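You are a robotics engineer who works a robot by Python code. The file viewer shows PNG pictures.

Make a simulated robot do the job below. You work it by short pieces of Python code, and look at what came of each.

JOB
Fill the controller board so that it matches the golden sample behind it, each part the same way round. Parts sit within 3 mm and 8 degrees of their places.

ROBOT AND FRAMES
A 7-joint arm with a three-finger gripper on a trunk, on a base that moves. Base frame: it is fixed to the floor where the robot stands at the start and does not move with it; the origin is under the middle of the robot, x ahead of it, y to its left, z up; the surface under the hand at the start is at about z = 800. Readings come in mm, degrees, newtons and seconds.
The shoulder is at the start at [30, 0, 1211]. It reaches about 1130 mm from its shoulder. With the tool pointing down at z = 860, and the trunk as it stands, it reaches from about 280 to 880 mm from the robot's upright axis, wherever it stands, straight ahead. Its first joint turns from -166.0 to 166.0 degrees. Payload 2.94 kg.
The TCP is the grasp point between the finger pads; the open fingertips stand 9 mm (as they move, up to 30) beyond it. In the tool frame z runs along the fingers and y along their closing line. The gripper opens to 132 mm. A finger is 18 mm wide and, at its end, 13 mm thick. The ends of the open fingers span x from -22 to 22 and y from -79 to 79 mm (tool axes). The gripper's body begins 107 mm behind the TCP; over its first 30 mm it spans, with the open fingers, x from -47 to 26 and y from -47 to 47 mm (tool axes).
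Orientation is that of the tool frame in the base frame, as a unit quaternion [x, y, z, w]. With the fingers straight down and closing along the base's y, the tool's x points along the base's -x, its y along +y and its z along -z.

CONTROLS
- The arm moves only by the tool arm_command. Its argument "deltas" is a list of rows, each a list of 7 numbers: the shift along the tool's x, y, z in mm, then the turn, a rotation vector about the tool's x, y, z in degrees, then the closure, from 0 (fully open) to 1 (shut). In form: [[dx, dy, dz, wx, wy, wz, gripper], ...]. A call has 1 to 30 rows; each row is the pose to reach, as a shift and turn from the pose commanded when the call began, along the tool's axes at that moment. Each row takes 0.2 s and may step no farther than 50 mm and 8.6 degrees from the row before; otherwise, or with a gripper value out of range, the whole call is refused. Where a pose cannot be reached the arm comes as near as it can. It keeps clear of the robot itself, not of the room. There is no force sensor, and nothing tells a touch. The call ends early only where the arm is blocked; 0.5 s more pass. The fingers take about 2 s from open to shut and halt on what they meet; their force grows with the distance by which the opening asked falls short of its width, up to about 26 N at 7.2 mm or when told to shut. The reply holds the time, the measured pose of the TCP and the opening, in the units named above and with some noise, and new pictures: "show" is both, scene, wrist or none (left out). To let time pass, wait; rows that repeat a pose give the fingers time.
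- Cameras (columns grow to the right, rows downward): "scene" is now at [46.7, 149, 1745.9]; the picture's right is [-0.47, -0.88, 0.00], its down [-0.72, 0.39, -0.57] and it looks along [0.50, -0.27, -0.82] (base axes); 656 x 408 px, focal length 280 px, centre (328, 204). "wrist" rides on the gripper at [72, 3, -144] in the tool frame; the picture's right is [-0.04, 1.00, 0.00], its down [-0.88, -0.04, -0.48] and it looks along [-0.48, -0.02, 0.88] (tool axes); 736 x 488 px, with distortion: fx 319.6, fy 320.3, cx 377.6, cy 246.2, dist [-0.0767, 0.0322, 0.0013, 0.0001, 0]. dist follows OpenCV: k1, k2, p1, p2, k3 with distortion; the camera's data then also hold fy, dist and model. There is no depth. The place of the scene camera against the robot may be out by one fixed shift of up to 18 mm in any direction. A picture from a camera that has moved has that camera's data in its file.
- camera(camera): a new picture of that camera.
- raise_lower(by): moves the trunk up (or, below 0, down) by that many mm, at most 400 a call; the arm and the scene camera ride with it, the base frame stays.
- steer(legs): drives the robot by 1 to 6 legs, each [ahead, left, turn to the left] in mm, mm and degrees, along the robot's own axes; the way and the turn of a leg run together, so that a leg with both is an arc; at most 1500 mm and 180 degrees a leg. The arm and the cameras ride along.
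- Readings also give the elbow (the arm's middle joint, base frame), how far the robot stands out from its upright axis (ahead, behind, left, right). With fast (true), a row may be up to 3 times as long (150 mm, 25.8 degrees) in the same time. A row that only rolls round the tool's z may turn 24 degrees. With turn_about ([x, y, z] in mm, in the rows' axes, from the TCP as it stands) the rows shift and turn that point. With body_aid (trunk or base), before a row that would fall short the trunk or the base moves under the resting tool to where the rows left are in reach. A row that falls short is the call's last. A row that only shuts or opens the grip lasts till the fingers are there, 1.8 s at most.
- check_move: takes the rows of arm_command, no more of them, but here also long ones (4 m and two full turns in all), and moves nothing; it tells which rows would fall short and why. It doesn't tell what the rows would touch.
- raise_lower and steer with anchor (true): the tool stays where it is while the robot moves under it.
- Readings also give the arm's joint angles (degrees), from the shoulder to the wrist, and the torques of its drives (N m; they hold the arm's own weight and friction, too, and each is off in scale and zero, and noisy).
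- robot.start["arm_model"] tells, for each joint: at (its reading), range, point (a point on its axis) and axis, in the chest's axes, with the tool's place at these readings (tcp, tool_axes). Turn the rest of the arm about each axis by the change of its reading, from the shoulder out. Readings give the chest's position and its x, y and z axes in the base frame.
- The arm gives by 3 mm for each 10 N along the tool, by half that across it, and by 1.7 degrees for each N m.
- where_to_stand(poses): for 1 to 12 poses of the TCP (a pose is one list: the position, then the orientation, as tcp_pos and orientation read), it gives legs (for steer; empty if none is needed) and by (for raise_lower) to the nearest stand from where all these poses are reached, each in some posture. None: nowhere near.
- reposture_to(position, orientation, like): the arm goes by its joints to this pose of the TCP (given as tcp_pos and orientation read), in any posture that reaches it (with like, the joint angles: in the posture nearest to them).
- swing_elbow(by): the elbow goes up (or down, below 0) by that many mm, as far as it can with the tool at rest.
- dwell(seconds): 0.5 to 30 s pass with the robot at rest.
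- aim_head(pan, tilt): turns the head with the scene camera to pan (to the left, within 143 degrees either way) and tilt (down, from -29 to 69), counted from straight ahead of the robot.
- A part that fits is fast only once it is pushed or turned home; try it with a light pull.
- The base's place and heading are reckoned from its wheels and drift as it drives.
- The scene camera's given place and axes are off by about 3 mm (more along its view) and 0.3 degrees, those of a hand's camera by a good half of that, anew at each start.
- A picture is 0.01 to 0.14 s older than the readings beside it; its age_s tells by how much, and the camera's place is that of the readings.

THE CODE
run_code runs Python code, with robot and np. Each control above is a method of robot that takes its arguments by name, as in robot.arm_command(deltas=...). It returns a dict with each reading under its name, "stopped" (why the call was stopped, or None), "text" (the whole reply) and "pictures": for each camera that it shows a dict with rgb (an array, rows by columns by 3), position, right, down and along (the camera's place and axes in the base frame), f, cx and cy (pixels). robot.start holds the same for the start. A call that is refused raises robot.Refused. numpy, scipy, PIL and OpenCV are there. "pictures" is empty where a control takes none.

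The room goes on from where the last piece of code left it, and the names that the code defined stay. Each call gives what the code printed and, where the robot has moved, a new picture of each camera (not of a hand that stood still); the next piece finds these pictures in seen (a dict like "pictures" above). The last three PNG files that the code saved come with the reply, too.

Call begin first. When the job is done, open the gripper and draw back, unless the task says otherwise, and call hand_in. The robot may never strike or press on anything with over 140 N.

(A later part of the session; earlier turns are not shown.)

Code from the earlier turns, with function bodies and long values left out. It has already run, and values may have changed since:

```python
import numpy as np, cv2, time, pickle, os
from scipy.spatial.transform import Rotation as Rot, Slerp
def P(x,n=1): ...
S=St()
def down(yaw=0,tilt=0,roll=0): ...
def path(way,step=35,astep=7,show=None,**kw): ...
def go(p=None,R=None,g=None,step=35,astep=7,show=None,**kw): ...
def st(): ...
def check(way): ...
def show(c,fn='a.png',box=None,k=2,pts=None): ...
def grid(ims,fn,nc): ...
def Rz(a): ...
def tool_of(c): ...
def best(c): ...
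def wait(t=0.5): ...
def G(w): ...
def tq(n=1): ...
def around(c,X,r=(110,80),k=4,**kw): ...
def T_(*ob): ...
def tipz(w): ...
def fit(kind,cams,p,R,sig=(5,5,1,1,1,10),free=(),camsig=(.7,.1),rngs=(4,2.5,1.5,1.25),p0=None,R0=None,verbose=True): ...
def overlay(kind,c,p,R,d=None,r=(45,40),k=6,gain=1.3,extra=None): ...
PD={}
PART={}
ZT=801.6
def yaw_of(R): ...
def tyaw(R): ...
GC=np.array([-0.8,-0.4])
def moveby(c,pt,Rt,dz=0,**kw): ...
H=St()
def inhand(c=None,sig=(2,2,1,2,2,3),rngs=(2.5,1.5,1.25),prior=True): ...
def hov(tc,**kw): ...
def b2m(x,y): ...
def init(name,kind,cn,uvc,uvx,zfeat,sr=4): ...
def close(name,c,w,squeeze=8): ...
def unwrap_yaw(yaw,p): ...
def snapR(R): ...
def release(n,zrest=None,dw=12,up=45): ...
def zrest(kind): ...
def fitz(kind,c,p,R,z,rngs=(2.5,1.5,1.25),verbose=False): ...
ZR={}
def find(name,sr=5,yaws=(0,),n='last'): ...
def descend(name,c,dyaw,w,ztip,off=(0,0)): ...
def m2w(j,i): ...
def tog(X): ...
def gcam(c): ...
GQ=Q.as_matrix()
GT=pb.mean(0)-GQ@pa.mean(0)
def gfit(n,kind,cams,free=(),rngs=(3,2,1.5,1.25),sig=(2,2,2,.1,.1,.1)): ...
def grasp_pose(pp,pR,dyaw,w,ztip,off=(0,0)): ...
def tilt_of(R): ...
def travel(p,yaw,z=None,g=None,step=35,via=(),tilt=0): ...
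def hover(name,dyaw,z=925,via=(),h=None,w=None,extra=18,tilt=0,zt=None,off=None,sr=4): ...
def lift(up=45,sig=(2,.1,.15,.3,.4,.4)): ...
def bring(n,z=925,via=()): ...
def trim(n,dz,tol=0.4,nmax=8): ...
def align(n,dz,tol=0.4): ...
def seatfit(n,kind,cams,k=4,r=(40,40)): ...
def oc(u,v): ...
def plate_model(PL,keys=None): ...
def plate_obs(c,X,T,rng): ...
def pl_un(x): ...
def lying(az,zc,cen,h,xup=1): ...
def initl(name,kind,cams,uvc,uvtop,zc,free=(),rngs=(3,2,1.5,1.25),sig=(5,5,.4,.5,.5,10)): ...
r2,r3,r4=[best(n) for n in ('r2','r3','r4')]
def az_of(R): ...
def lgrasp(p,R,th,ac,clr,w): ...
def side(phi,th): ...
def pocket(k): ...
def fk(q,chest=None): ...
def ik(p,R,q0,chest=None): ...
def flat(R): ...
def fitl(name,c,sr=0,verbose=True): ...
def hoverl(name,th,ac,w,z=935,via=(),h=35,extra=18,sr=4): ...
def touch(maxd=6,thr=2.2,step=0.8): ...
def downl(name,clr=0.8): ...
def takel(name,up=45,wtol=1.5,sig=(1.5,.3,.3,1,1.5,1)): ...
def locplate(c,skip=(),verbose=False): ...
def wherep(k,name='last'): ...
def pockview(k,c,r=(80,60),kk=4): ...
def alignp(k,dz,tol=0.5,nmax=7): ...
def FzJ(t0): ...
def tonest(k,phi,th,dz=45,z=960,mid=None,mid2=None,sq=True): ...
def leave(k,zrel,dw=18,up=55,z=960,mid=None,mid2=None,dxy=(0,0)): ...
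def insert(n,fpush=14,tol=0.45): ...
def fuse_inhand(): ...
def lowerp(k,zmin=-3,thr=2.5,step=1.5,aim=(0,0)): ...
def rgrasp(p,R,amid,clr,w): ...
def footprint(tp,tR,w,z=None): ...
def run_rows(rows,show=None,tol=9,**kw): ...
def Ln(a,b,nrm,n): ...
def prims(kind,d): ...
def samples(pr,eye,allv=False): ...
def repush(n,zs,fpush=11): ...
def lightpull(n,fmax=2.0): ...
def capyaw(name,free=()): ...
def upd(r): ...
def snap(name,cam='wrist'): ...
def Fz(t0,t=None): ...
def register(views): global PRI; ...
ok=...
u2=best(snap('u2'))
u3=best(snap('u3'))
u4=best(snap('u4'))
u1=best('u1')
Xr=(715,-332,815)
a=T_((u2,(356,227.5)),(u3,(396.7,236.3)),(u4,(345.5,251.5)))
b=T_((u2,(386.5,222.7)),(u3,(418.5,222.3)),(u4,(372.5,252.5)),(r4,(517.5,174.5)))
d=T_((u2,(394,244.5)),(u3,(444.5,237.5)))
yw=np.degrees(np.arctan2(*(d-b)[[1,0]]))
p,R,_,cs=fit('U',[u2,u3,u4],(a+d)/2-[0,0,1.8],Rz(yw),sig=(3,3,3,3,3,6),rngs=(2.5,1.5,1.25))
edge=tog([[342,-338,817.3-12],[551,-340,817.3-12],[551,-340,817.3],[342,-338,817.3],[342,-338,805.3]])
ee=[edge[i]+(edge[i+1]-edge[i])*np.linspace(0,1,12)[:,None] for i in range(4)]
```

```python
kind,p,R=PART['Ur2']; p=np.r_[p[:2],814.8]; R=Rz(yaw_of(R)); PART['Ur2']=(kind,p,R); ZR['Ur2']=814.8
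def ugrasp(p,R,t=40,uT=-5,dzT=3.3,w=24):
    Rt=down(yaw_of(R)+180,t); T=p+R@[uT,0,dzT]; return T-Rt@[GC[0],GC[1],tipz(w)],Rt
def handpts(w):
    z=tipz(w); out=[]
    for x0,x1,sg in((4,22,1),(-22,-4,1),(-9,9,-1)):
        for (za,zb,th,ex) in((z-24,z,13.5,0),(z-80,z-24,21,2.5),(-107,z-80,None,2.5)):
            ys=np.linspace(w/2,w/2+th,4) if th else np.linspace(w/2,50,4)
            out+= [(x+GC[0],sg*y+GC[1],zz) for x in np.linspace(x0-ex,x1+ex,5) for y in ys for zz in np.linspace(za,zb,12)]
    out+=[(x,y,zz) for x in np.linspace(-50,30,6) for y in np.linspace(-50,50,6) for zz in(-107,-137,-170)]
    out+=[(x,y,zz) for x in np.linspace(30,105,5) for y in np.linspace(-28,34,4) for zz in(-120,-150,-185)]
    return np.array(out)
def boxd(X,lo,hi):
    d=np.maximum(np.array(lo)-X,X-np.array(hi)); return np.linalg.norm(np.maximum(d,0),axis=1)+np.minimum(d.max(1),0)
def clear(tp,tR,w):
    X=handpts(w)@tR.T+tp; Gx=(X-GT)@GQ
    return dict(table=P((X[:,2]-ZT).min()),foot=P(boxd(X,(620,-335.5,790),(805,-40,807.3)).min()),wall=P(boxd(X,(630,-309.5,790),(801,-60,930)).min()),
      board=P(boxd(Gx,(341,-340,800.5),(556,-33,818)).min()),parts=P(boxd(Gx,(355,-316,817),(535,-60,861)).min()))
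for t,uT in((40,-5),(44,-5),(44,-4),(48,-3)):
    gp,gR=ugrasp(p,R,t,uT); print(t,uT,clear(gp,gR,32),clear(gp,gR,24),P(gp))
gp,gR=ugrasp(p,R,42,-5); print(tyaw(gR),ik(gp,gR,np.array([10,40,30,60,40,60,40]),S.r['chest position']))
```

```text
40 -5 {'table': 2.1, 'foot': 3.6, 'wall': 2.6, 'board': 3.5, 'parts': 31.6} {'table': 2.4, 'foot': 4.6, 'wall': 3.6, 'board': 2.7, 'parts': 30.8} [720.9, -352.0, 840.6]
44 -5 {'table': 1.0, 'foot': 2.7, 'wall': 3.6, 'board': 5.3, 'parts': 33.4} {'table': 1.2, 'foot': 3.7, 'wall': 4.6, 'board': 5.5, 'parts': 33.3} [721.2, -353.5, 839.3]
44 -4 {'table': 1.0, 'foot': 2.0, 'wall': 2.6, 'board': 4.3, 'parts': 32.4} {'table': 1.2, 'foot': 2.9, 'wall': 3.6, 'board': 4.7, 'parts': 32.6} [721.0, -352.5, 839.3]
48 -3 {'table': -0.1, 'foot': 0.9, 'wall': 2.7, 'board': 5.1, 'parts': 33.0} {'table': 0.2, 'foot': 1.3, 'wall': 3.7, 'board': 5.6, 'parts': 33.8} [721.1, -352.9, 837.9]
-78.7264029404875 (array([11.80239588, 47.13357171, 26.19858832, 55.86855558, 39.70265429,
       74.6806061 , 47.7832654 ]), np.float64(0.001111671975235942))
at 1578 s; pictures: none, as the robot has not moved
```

```python
import inspect
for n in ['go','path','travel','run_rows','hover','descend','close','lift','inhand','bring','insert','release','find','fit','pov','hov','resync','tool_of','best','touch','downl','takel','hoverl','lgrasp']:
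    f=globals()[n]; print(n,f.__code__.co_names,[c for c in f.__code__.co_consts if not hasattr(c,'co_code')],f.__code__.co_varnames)
c=snap('now'); show(c,'a.png',k=1)
c2=snap('nows','scene'); show(c2,'b.png',k=2)
```

```text
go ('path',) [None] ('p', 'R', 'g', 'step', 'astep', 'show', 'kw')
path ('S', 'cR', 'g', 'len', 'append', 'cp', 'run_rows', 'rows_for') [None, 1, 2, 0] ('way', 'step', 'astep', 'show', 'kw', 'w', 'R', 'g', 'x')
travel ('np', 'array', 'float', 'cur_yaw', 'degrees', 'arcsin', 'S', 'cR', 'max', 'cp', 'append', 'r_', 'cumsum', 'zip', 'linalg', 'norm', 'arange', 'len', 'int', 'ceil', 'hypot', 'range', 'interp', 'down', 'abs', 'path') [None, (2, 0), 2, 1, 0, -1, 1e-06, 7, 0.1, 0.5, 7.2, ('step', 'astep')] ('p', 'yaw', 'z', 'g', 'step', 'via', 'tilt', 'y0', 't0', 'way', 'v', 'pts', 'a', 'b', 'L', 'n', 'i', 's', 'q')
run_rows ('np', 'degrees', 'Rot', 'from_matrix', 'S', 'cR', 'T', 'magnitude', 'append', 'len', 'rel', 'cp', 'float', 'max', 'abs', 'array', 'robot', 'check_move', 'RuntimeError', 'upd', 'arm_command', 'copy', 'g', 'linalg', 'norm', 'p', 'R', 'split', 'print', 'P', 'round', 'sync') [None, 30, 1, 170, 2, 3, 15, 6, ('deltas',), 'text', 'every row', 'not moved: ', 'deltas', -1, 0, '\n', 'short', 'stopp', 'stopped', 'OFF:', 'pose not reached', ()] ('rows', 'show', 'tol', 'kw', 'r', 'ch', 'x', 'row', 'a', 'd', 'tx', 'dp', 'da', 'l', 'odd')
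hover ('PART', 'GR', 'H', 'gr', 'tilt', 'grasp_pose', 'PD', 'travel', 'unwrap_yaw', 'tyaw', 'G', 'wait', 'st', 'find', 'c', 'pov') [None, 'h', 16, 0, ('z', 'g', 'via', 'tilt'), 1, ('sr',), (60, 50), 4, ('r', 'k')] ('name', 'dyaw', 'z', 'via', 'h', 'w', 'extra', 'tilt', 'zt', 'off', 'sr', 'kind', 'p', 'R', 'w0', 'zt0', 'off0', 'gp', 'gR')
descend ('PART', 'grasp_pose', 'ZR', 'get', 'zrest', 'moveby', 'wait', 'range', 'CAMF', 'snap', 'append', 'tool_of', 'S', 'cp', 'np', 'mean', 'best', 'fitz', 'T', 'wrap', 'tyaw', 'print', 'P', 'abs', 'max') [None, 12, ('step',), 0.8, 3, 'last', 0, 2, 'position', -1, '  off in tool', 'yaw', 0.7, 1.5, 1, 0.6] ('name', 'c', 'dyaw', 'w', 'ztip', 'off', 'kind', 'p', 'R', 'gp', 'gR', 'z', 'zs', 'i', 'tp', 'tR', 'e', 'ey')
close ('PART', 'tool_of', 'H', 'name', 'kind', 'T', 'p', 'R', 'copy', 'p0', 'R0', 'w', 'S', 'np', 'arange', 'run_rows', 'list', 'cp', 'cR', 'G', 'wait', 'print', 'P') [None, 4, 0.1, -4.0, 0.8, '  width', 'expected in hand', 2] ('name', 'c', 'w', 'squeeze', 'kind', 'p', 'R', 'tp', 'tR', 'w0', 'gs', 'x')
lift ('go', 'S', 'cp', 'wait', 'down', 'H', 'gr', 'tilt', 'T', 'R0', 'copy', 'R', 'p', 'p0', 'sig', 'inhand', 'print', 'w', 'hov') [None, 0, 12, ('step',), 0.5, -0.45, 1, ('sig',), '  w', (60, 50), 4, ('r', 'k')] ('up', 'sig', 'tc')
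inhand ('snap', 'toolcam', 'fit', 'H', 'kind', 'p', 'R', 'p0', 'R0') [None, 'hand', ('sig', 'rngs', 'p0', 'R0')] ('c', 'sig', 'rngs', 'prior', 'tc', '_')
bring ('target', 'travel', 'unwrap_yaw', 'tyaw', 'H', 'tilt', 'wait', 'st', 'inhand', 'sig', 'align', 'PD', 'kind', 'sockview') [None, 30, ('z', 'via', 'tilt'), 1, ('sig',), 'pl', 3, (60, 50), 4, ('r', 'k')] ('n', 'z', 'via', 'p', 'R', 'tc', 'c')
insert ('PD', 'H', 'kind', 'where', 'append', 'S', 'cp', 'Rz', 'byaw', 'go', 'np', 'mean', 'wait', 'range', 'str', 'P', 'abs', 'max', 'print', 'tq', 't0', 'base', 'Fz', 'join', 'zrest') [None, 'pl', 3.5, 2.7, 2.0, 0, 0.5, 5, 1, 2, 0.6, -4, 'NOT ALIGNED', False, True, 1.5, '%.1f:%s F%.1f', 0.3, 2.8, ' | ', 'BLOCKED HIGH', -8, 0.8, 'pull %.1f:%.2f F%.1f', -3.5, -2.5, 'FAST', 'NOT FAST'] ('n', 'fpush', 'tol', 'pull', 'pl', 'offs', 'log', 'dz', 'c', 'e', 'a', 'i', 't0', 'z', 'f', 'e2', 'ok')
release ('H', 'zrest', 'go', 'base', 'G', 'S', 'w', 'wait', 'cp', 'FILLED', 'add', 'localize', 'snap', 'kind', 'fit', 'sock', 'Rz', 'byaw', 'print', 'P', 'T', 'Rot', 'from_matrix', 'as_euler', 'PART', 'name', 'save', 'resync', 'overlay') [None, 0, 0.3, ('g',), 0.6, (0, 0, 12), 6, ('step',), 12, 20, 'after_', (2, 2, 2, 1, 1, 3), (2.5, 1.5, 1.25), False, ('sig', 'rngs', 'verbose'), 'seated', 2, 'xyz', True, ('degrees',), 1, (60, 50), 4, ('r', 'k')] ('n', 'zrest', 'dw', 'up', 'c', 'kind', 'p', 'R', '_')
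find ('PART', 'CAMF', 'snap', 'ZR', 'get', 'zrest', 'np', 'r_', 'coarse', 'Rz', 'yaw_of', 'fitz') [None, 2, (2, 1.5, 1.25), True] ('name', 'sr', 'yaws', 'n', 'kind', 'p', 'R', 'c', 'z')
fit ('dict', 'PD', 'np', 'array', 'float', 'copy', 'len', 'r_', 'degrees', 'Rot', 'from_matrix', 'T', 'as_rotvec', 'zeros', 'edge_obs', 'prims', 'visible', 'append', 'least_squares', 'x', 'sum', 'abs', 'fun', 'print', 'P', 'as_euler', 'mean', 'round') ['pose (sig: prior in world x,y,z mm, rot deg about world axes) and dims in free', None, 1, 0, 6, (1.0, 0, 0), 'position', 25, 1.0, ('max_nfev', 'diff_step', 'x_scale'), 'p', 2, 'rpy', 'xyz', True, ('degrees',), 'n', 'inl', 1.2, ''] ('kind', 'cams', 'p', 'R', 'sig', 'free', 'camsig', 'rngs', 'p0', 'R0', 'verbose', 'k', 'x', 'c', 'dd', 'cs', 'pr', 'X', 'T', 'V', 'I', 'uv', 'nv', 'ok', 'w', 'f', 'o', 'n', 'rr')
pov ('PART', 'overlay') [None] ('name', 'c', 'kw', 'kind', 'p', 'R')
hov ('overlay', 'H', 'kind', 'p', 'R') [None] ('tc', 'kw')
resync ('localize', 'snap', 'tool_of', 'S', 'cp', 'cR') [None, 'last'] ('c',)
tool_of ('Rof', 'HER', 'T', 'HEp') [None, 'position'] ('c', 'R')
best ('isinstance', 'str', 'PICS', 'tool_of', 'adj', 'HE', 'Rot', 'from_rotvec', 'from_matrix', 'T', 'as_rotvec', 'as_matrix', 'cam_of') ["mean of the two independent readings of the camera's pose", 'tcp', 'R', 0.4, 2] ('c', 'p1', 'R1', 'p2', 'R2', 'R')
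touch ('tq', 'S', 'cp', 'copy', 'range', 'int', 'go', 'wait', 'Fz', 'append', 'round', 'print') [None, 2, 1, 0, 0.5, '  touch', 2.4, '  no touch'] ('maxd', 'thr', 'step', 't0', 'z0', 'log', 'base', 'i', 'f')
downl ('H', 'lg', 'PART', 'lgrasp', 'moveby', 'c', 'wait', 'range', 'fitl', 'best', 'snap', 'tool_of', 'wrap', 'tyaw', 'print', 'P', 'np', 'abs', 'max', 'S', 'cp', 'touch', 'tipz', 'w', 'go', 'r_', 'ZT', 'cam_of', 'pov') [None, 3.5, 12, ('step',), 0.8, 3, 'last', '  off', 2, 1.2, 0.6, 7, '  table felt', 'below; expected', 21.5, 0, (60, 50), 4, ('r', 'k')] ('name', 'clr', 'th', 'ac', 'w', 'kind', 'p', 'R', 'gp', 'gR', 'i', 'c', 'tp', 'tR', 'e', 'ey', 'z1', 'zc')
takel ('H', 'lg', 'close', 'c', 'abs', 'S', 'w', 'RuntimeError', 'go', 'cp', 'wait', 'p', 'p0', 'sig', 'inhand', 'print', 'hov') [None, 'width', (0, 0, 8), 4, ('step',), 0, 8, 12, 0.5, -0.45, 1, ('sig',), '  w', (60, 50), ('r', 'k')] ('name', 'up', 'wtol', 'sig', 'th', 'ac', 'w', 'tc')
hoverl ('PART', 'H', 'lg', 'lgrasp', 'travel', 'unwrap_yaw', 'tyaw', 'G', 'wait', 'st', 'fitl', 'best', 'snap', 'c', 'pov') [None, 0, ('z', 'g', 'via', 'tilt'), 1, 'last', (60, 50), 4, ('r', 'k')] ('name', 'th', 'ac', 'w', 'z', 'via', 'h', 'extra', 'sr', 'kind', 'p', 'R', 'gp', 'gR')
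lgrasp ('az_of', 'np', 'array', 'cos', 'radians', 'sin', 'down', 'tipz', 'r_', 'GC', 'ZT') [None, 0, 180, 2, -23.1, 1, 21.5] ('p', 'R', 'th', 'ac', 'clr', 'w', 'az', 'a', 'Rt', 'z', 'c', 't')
at 1578 s; pictures: a.png, b.png
```

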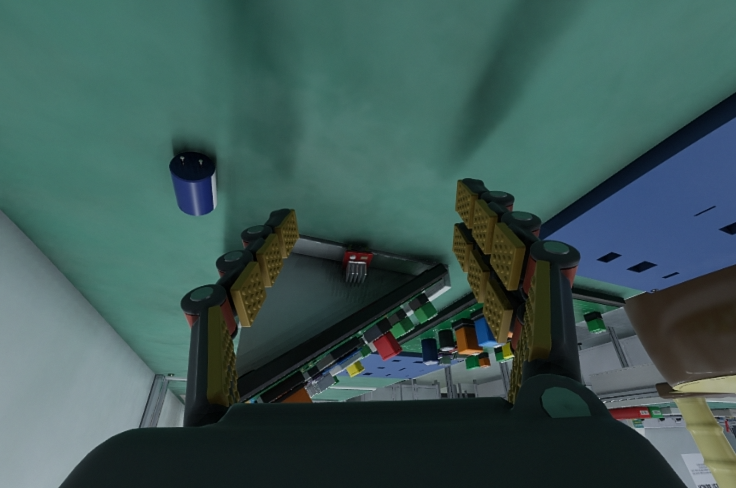

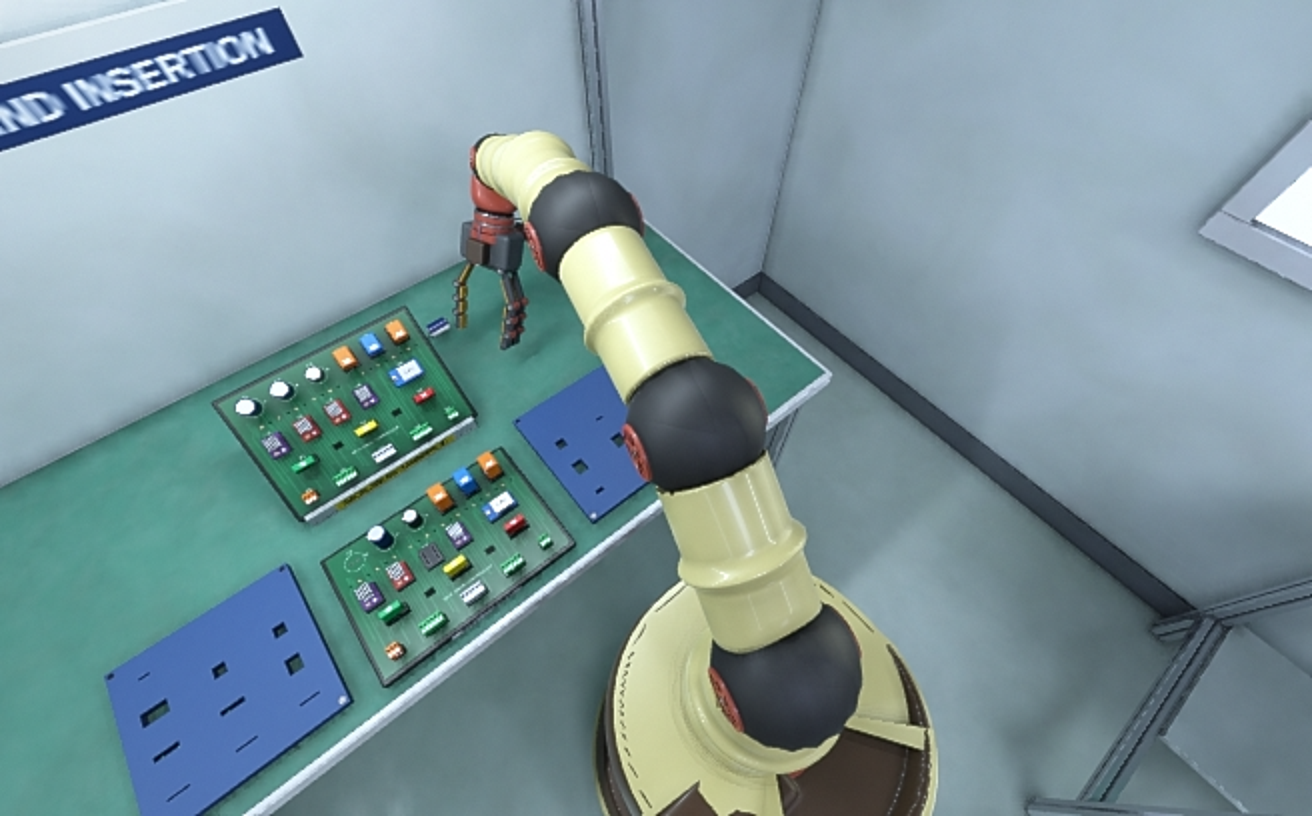

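```python
kind,p,R=PART['Ur2']; tp,tR=ugrasp(p,R,42,-5,3.3); print(P(tp),P(tR[:,2],2),clear(tp,tR,32))
for d in (10,20,45,70): print(d,P(tp-tR[:,2]*d),clear(tp-tR[:,2]*d,tR,32))
print(PD['U'])
go(S.cp+[0,-25,50],step=15)
travel(np.array([730,-470,930.]),-78.7,z=930,g=G(32),tilt=0); st()
pre=tp-tR[:,2]*70
way=[(np.array([730,-470,930.])+(pre-[730,-470,930])*s,down(-78.7,42*s)) for s in (.25,.5,.75,1)]
print(check(way)); print([clear(a,b,32) for a,b in way])
```

```text
[721.1, -352.7, 839.9] [-0.13, 0.66, -0.74] {'table': 1.5, 'foot': 3.2, 'wall': 3.1, 'board': 4.4, 'parts': 32.5}
10 [722.4, -359.3, 847.4] {'table': 8.9, 'foot': 13.0, 'wall': 9.6, 'board': 5.6, 'parts': 33.4}
20 [723.7, -365.9, 854.8] {'table': 16.4, 'foot': 22.9, 'wall': 16.2, 'board': 5.6, 'parts': 33.5}
45 [727.0, -382.3, 873.4] {'table': 35.0, 'foot': 47.7, 'wall': 32.6, 'board': 7.9, 'parts': 36.0}
70 [730.3, -398.7, 892.0] {'table': 53.5, 'foot': 72.5, 'wall': 49.0, 'board': 15.9, 'parts': 43.9}
{'hx': 16, 'hy': 12, 't': 1.8, 's0': -5.1, 's1': 13, 'sy': 8, 'h': 15.8, 'px': -11, 'py': -5, 'pz': 4.3, 'pr': 2.4, 'pl': 7, 't0': np.float64(-13.031034467162586), 't1': np.float64(-8.993336384509586), 'ty0': np.float64(2.055362410878152), 'ty1': np.float64(8.00890412347019), 'tz': np.float64(3.3201066488650297)}
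t 1587.8 p [730.0, -472.0, 928.6] err ([-0.0, -2.0, -1.4], [0.15, 0.18, -0.12]) w 32.1 q [8.0, 32.0, 21.0, 68.0, 0.0, 59.0, 71.0] elb [351.5, -420.6, 1379.7]
every row is in reach
[{'table': 86.2, 'foot': 123.0, 'wall': 111.3, 'board': 78.1, 'parts': 102.7}, {'table': 74.1, 'foot': 105.5, 'wall': 89.5, 'board': 56.2, 'parts': 81.6}, {'table': 63.2, 'foot': 90.9, 'wall': 68.7, 'board': 35.4, 'parts': 61.9}, {'table': 53.5, 'foot': 72.5, 'wall': 49.0, 'board': 15.9, 'parts': 43.9}]
at 1588 s; pictures: scene, wrist
```

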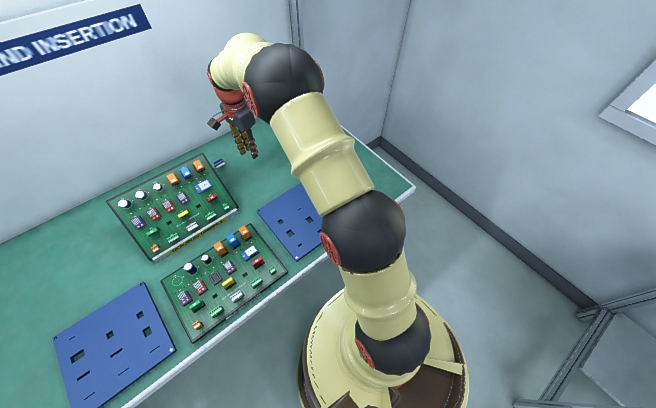

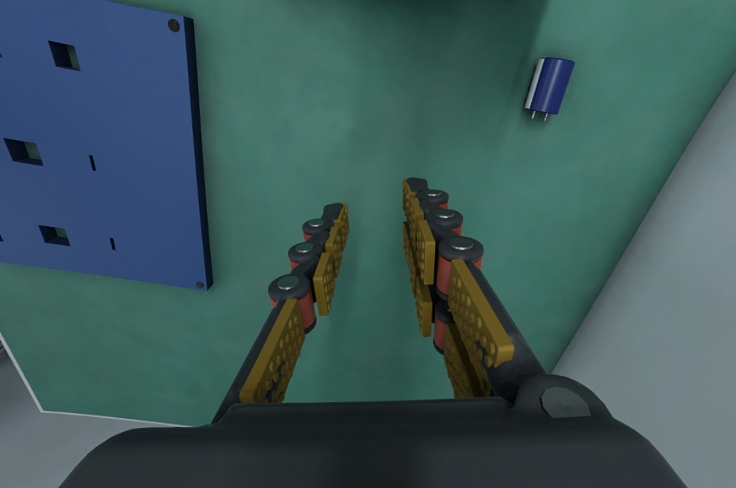

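```python
path(way,step=15,astep=5); wait(1.2); st()
c=best(snap('u3a')); print(P(tool_of(c)[0],1))
kind,p,R=PART['Ur2']
im=overlay(kind,c,p,R,r=(70,50),k=7); im.save('a.png') if hasattr(im,'save') else None
print(type(im))
```

```text
t 1592.4 p [730.3, -399.8, 889.1] err ([0.0, -1.2, -2.9], [0.09, -0.15, 0.03]) w 32.1 q [15.0, 48.0, 18.0, 57.0, 38.0, 80.0, 49.0] elb [407.4, -480.5, 1288.9]
[730.7, -399.7, 890.0]
<class 'PIL.Image.Image'>
at 1592 s; pictures: scene, wrist, a.png
```

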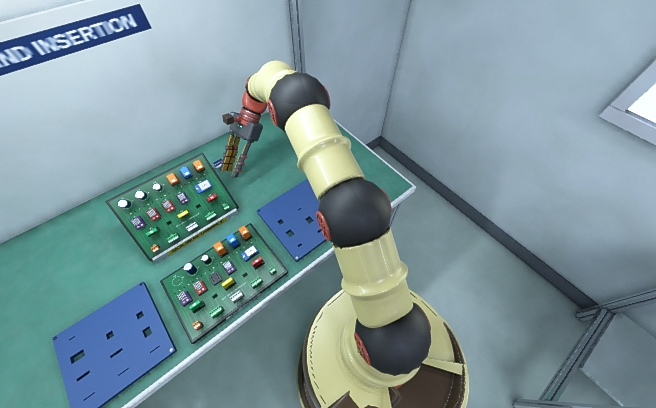

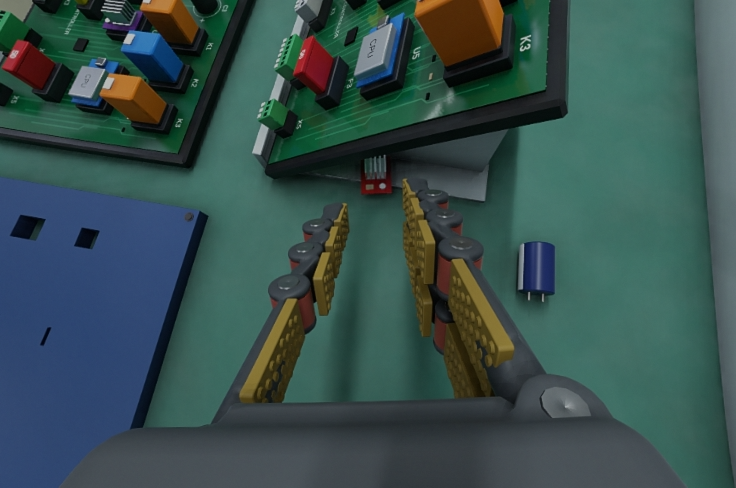

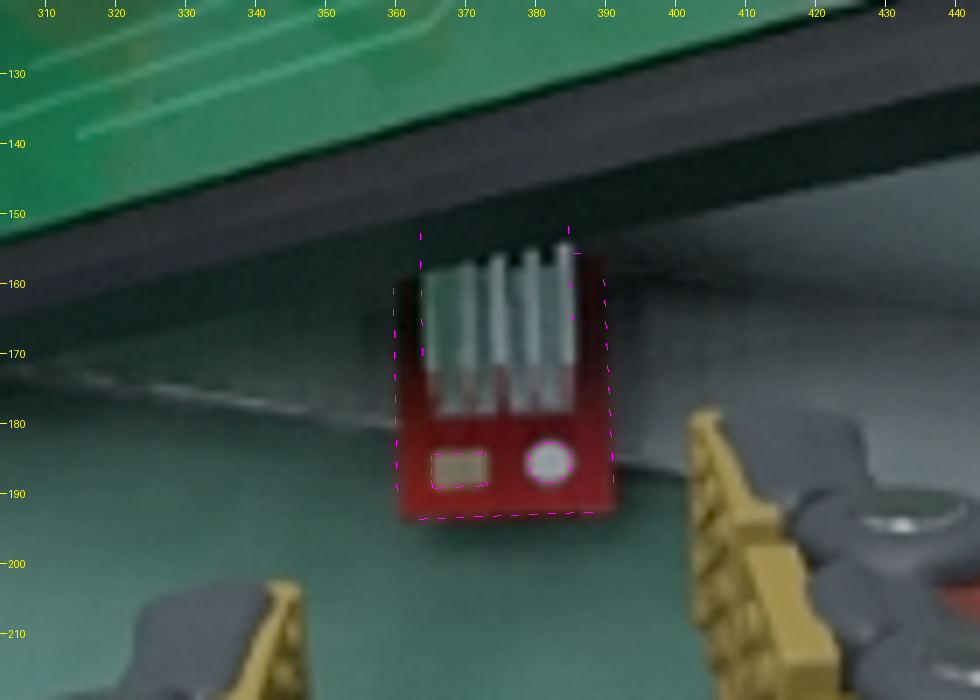

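```python
UC=[c]
def ustep(d,nm,fitit=True):
    kind,p,R=PART['Ur2']; tp,tR=ugrasp(p,R,42,-5,3.3)
    moveby(UC[-1],tp-tR[:,2]*d,tR,step=8); wait(1.0)
    c=best(snap(nm)); UC.append(c)
    p2,R2,_,_=fit(kind,[c],p,R,sig=(2,2,.05,.1,.1,3),rngs=(2,1.5,1.25))
    t,Rr=tool_of(c); tp,tR=ugrasp(p2,R2,42,-5,3.3); print('d',d,'tool-target in tool',P(tR.T@(t-tp),2),'rot',P(np.degrees(Rot.from_matrix(tR.T@Rr).as_rotvec()),2),clear(t,Rr,S.w),S.r['joint torques'])
    return overlay(kind,c,p2,R2,r=(70,50),k=5),p2,R2
im1,p1,R1=ustep(40,'u3b'); im2,p2,R2=ustep(20,'u3c'); grid([im1,im2],'a.png',2)
```

```text
U p [716.99, -330.09, 814.8] rpy [-0.03, -0.0, 100.74] n 59 inl 0.95 
d 40 tool-target in tool [-0.37, -0.33, -40.17] rot [0.19, 0.07, -0.16] {'table': 31.1, 'foot': 43.3, 'wall': 30.3, 'board': 8.7, 'parts': 36.6} [0.31, -39.66, -24.13, -11.53, 1.22, 1.1, 0.06]
U p [716.87, -329.39, 814.8] rpy [0.01, -0.0, 100.99] n 54 inl 0.89 
d 20 tool-target in tool [1.12, -0.75, -19.79] rot [0.39, 0.17, -0.37] {'table': 16.9, 'foot': 22.5, 'wall': 15.0, 'board': 4.5, 'parts': 32.2} [0.4, -39.57, -24.19, -11.29, 1.2, 1.12, 0.05]
at 1597 s; pictures: scene, wrist, a.png
```

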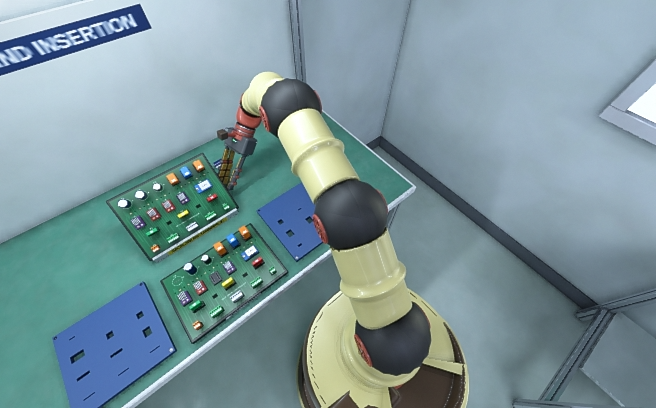

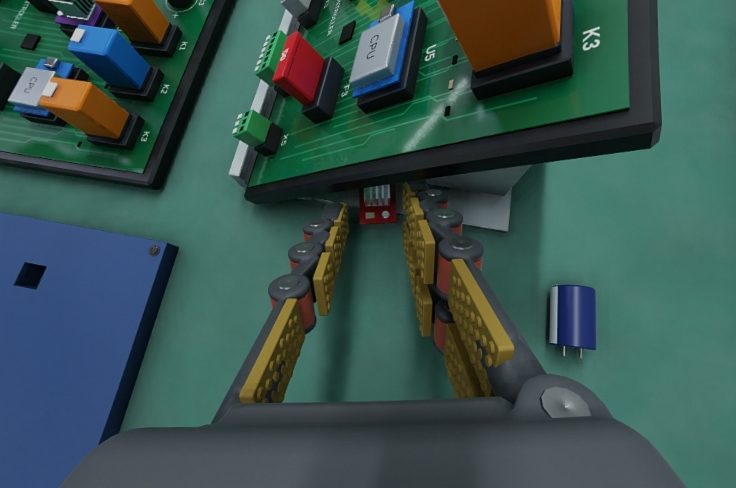

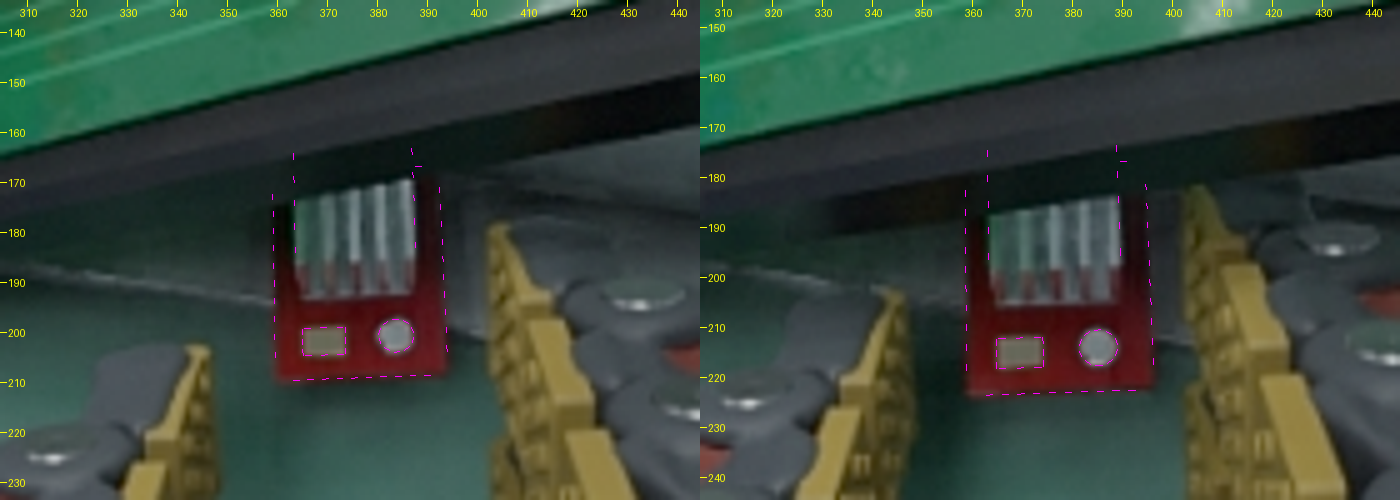

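```python
PART['Ur2']=('U',(p1+p2)/2,Rz(100.9))
im1,p1,R1=ustep(10,'u3d'); im2,p2,R2=ustep(4,'u3e'); grid([im1,im2],'a.png',2)
```

```text
U p [715.98, -329.49, 814.79] rpy [-0.01, -0.01, 101.23] n 55 inl 0.89 
d 10 tool-target in tool [-0.65, -0.41, -9.62] rot [-0.45, -0.27, 0.23] {'table': 8.3, 'foot': 12.9, 'wall': 9.9, 'board': 6.0, 'parts': 33.8} [0.37, -39.32, -23.91, -11.13, 1.17, 1.09, 0.06]
U p [716.48, -328.91, 814.79] rpy [-0.01, -0.01, 100.53] n 55 inl 0.96 
d 4 tool-target in tool [0.22, 1.16, -5.21] rot [0.37, 0.2, 0.01] {'table': 5.4, 'foot': 7.6, 'wall': 5.6, 'board': 5.2, 'parts': 33.0} [0.34, -39.53, -23.88, -11.18, 1.17, 1.11, 0.05]
at 1600 s; pictures: scene, wrist, a.png
```

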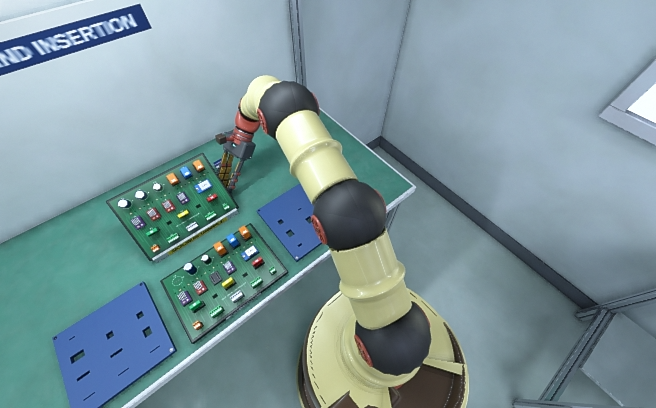

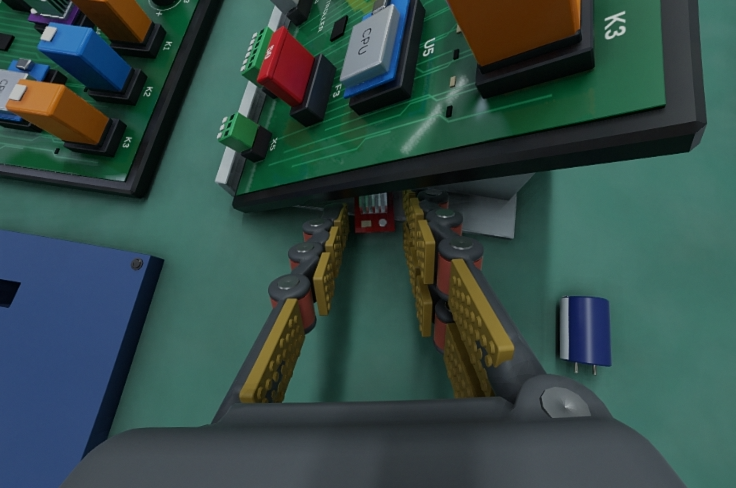

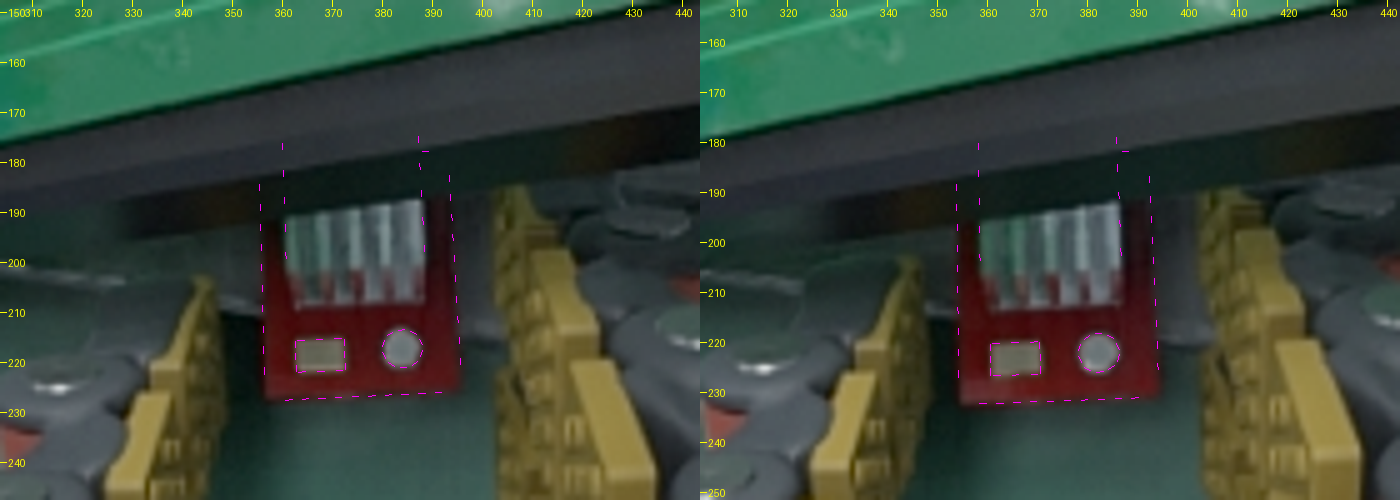

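```python
go(S.cp+S.cR@[0,-1.0,0.5]); wait(0.6); t0=tq(2); b=S.cp.copy()
def urel(nm='last'):
    kind,p,R=PART['Ur2']; c=best(snap(nm)); p2,R2,_,_=fit(kind,[c],p,R,sig=(2,2,.05,.1,.1,3),rngs=(2,1.5,1.25),verbose=False)
    t,Rr=tool_of(c); tp,tR=ugrasp(p2,R2,42,-5,3.3); return c,p2,R2,tR.T@(t-tp),clear(t,Rr,S.w)
for i in range(1,7):
    go(b+S.cR[:,2]*1.1*i); wait(0.5); t=tq(2); c,p2,R2,e,cl=urel(); print(i,P(e,2),P(p2,1),P(t-t0,2),'F %.1f'%Fz(t0,t),cl)
    if Fz(t0,t)>2.2 or e[2]>-0.3: break
overlay('U',c,p2,R2,r=(70,50),k=7).save('a.png')
```

```text
1 [0.22, 1.01, -2.94] [716.4, -330.0, 814.8] [-0.01, 0.2, 0.02, 0.09, 0.03, -0.03, -0.01] F 0.3 {'table': 3.7, 'foot': 6.2, 'wall': 5.2, 'board': 5.7, 'parts': 33.6}
2 [0.12, -0.27, -1.98] [716.5, -329.7, 814.8] [-0.08, 0.29, 0.03, 0.15, 0.0, 0.0, -0.01] F 0.4 {'table': 3.0, 'foot': 5.2, 'wall': 4.5, 'board': 5.3, 'parts': 33.0}
3 [0.23, 0.37, -1.74] [716.6, -329.5, 814.8] [-0.04, 0.4, 0.05, 0.03, 0.01, -0.0, -0.01] F 0.6 {'table': 2.8, 'foot': 4.7, 'wall': 4.0, 'board': 4.9, 'parts': 32.6}
4 [0.72, 0.21, -0.47] [716.8, -329.3, 814.8] [-0.06, 0.23, 0.04, 0.04, -0.01, -0.01, -0.02] F 0.3 {'table': 2.2, 'foot': 3.3, 'wall': 2.6, 'board': 3.4, 'parts': 31.4}
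5 [0.34, 0.78, 0.79] [716.3, -329.2, 814.8] [0.01, 0.26, 0.0, 0.07, -0.02, -0.01, 0.0] F 0.4 {'table': 1.0, 'foot': 1.9, 'wall': 1.8, 'board': 2.9, 'parts': 31.1}
at 1609 s; pictures: scene, wrist, a.png
```

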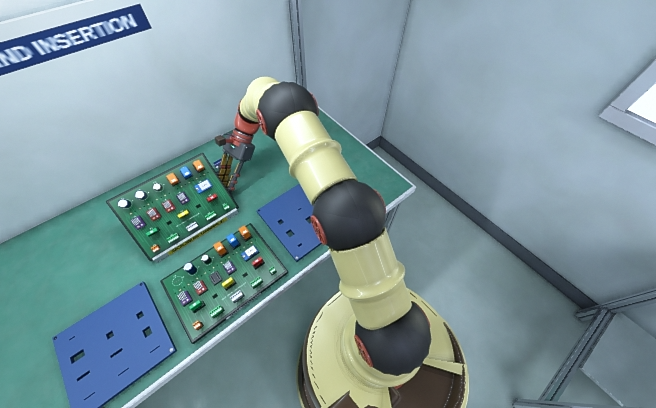

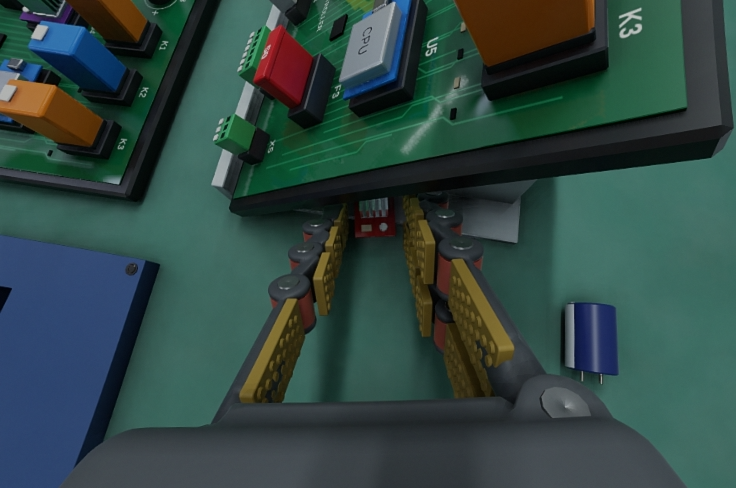

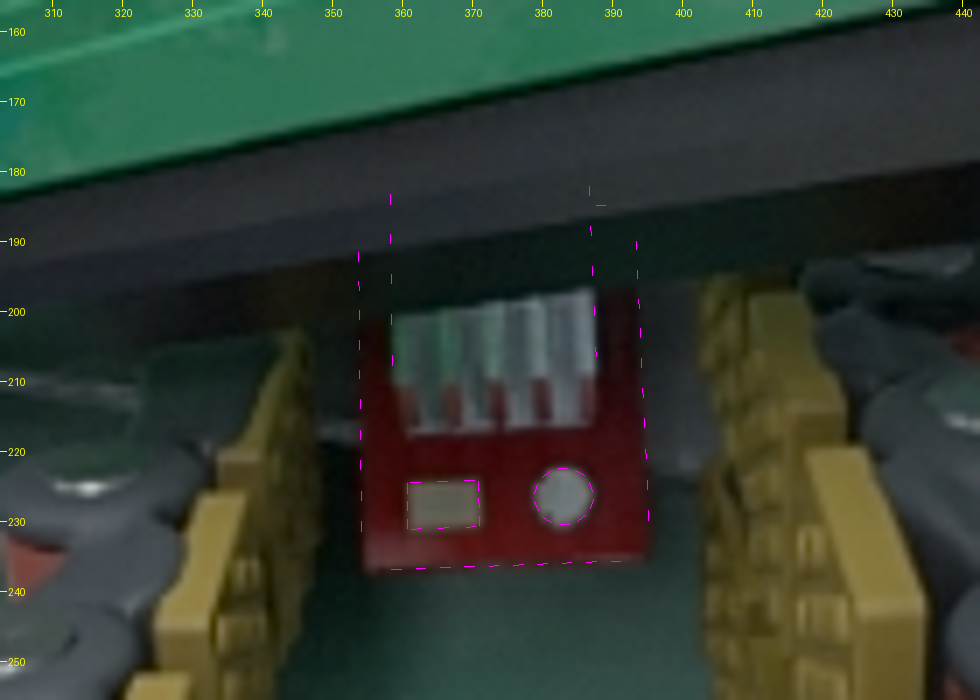

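```python
PART['Ur2']=('U',p2,R2); close('Ur2',c,24); print(S.w,P(tq(2)-t0,2))
tc=inhand(sig=(2,1,2,2,3,2)); hov(tc,r=(70,50),k=7).save('a.png'); print(P(H.p,2),P(H.p0,2))
```

```text
width 24.1 expected in hand [0.25, -0.98, 33.68]
24.1 [0.16, 1.92, 1.25, 0.82, -0.48, -0.42, -0.01]
U p [-0.95, -0.51, 35.47] rpy [-179.79, -45.93, -0.38] n 50 inl 0.86 
[-0.95, -0.51, 35.47] [0.25, -0.98, 33.68]
at 1612 s; pictures: scene, wrist, a.png
```

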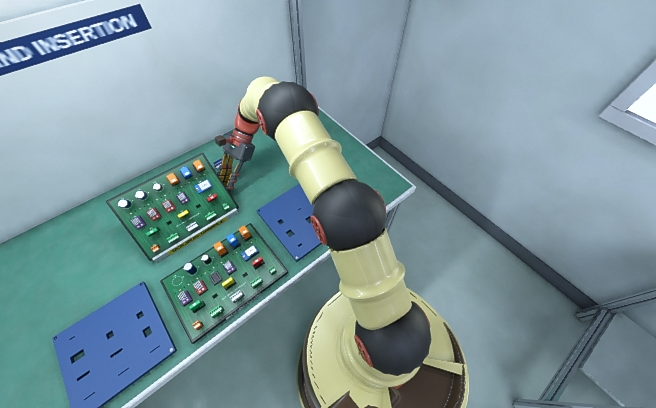

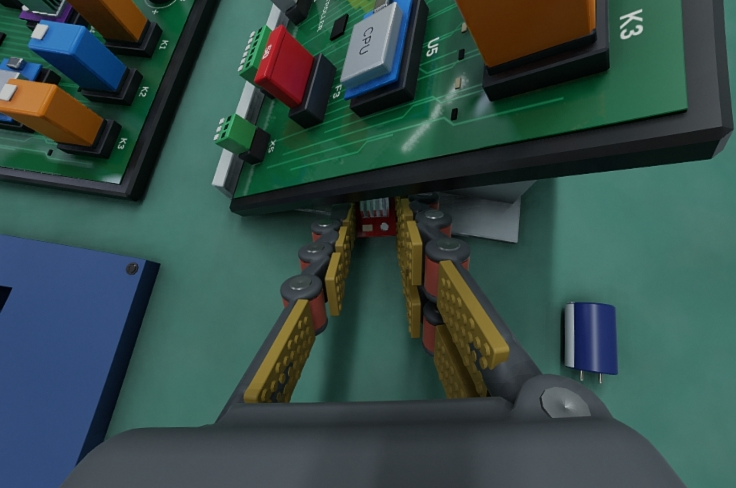

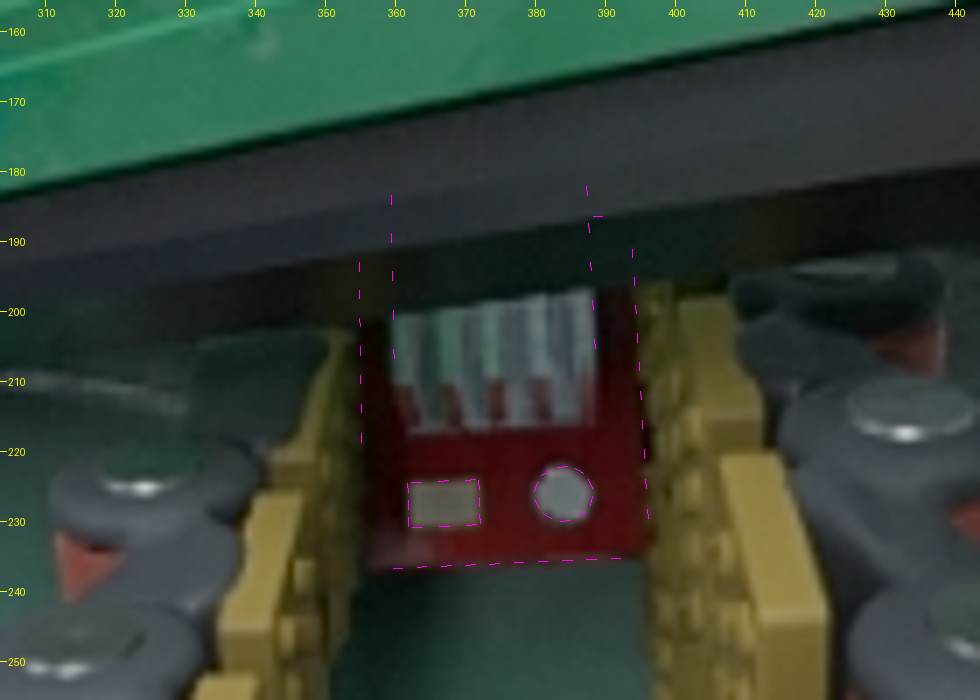

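```python
u=np.array([np.cos(np.radians(101)),np.sin(np.radians(101)),0])
go(S.cp-S.cR[:,2]*5,step=2.5); wait(0.6); print(S.w,P(tq(2)-t0,2))
tc=inhand(sig=(2,1,2,2,3,2)); im1=hov(tc,r=(70,50),k=5)
go(S.cp-u*15+[0,0,4],step=4); wait(0.5); print(S.w,P(tq(2)-t0,2))
go(S.cp-u*25+[0,0,8],step=6); wait(0.8); print(S.w); st()
tc=inhand(sig=(2,1,2,2,3,2)); im2=hov(tc,r=(70,50),k=5); grid([im1,im2],'a.png',2)
```

```text
24.1 [-0.02, 0.05, -0.06, 0.1, 0.02, -0.02, -0.01]
U p [-0.02, -0.59, 35.7] rpy [-179.55, -38.05, -0.76] n 52 inl 0.9 
24.1 [-0.05, -0.03, -0.1, -0.17, 0.01, 0.03, 0.01]
24.1
t 1618.3 p [731.2, -393.8, 855.1] err ([1.6, -0.4, -1.3], [0.04, -0.06, -0.17]) w 24.1 q [15.0, 50.0, 20.0, 57.0, 38.0, 78.0, 48.0] elb [411.6, -476.5, 1274.0]
U p [-1.14, -0.67, 37.68] rpy [-179.11, -41.08, -0.85] n 61 inl 0.82
at 1618 s; pictures: scene, wrist, a.png
```

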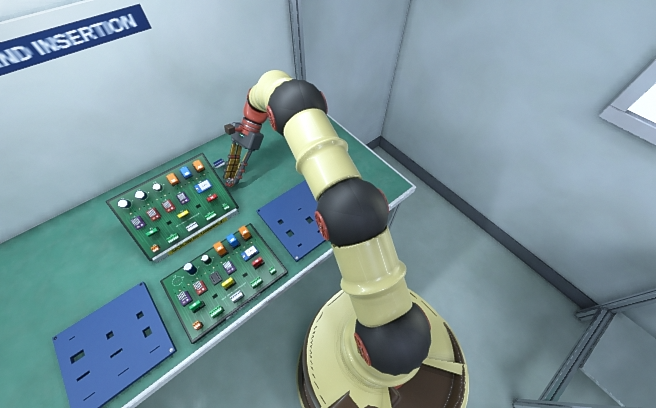

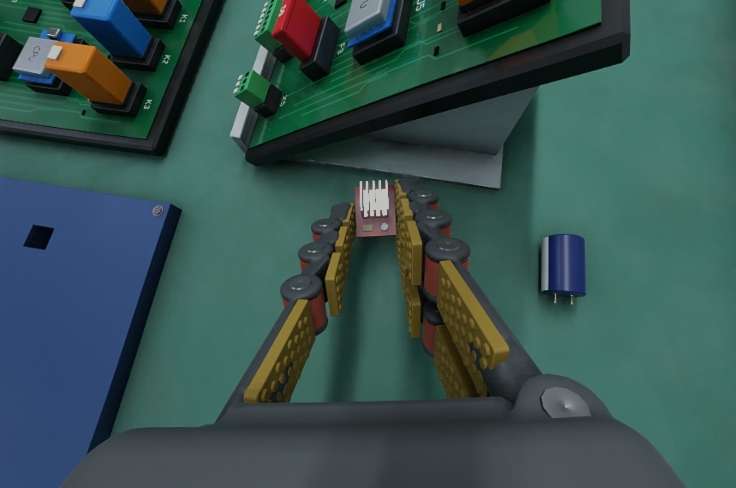

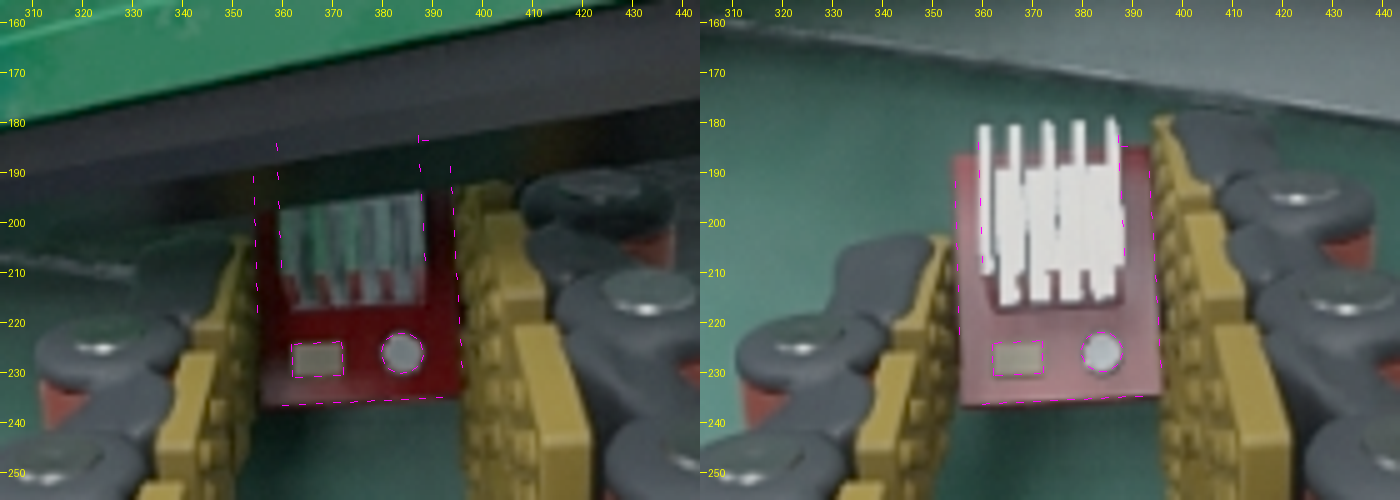

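```python
H.p=np.array([0,-0.6,34.5]); H.R=down(-79,42).T@Rz(101+0.6); H.p0=H.p.copy(); H.R0=H.R.copy()
print(P(Rot.from_matrix(H.R).as_euler('xyz',degrees=True),1))
Rt=down(-60,42); pt=np.array([572,-455,821.6+25])-Rt@H.p
p0=S.cp.copy(); way=[(p0+[0,-25,15],S.cR),(np.array([700,-450,880]),down(-72,42)),(pt+[0,0,8],Rt),(pt,Rt)]
print(check(way),P(pt),[clear(a,b,24) for a,b in way])
path(way,step=12,astep=3); wait(1); st()
c=best(snap('pl1')); show(c,'a.png',box=(250,60,520,330),k=4)
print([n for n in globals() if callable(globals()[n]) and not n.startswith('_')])
```

```text
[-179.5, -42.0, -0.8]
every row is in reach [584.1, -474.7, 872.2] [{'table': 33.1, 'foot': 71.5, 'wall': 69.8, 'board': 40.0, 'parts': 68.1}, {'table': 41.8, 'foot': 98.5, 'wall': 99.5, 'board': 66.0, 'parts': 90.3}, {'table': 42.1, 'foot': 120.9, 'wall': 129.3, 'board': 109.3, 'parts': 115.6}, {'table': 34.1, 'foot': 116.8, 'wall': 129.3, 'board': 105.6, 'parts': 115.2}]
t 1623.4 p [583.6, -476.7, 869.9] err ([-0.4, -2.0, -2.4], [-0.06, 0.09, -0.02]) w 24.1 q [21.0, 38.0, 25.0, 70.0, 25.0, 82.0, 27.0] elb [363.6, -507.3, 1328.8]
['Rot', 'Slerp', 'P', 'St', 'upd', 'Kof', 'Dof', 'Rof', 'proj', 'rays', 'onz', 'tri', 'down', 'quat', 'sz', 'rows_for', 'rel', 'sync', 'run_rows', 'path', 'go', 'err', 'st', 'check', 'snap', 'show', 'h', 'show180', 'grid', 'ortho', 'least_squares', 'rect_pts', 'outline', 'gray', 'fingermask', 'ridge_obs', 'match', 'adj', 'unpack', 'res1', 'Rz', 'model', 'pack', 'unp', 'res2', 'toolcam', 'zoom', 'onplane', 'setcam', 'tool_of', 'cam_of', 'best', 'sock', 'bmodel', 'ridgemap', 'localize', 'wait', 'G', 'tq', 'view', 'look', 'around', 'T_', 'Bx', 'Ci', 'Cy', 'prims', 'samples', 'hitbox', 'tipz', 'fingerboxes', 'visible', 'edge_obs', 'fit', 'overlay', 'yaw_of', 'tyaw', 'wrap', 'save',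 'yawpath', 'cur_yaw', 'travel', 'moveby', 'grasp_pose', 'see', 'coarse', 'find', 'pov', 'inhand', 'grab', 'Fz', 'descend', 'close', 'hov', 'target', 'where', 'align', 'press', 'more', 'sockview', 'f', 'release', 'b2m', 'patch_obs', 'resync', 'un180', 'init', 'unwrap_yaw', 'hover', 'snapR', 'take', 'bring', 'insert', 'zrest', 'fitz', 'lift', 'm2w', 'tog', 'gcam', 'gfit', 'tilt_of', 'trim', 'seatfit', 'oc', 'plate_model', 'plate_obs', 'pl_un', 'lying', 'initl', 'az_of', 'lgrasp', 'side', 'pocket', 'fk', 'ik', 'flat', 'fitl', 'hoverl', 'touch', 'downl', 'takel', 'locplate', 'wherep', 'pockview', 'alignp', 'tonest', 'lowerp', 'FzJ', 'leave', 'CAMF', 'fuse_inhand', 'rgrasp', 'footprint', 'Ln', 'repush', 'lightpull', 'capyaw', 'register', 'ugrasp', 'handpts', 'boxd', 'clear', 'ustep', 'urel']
at 1623 s; pictures: scene, wrist, a.png
```

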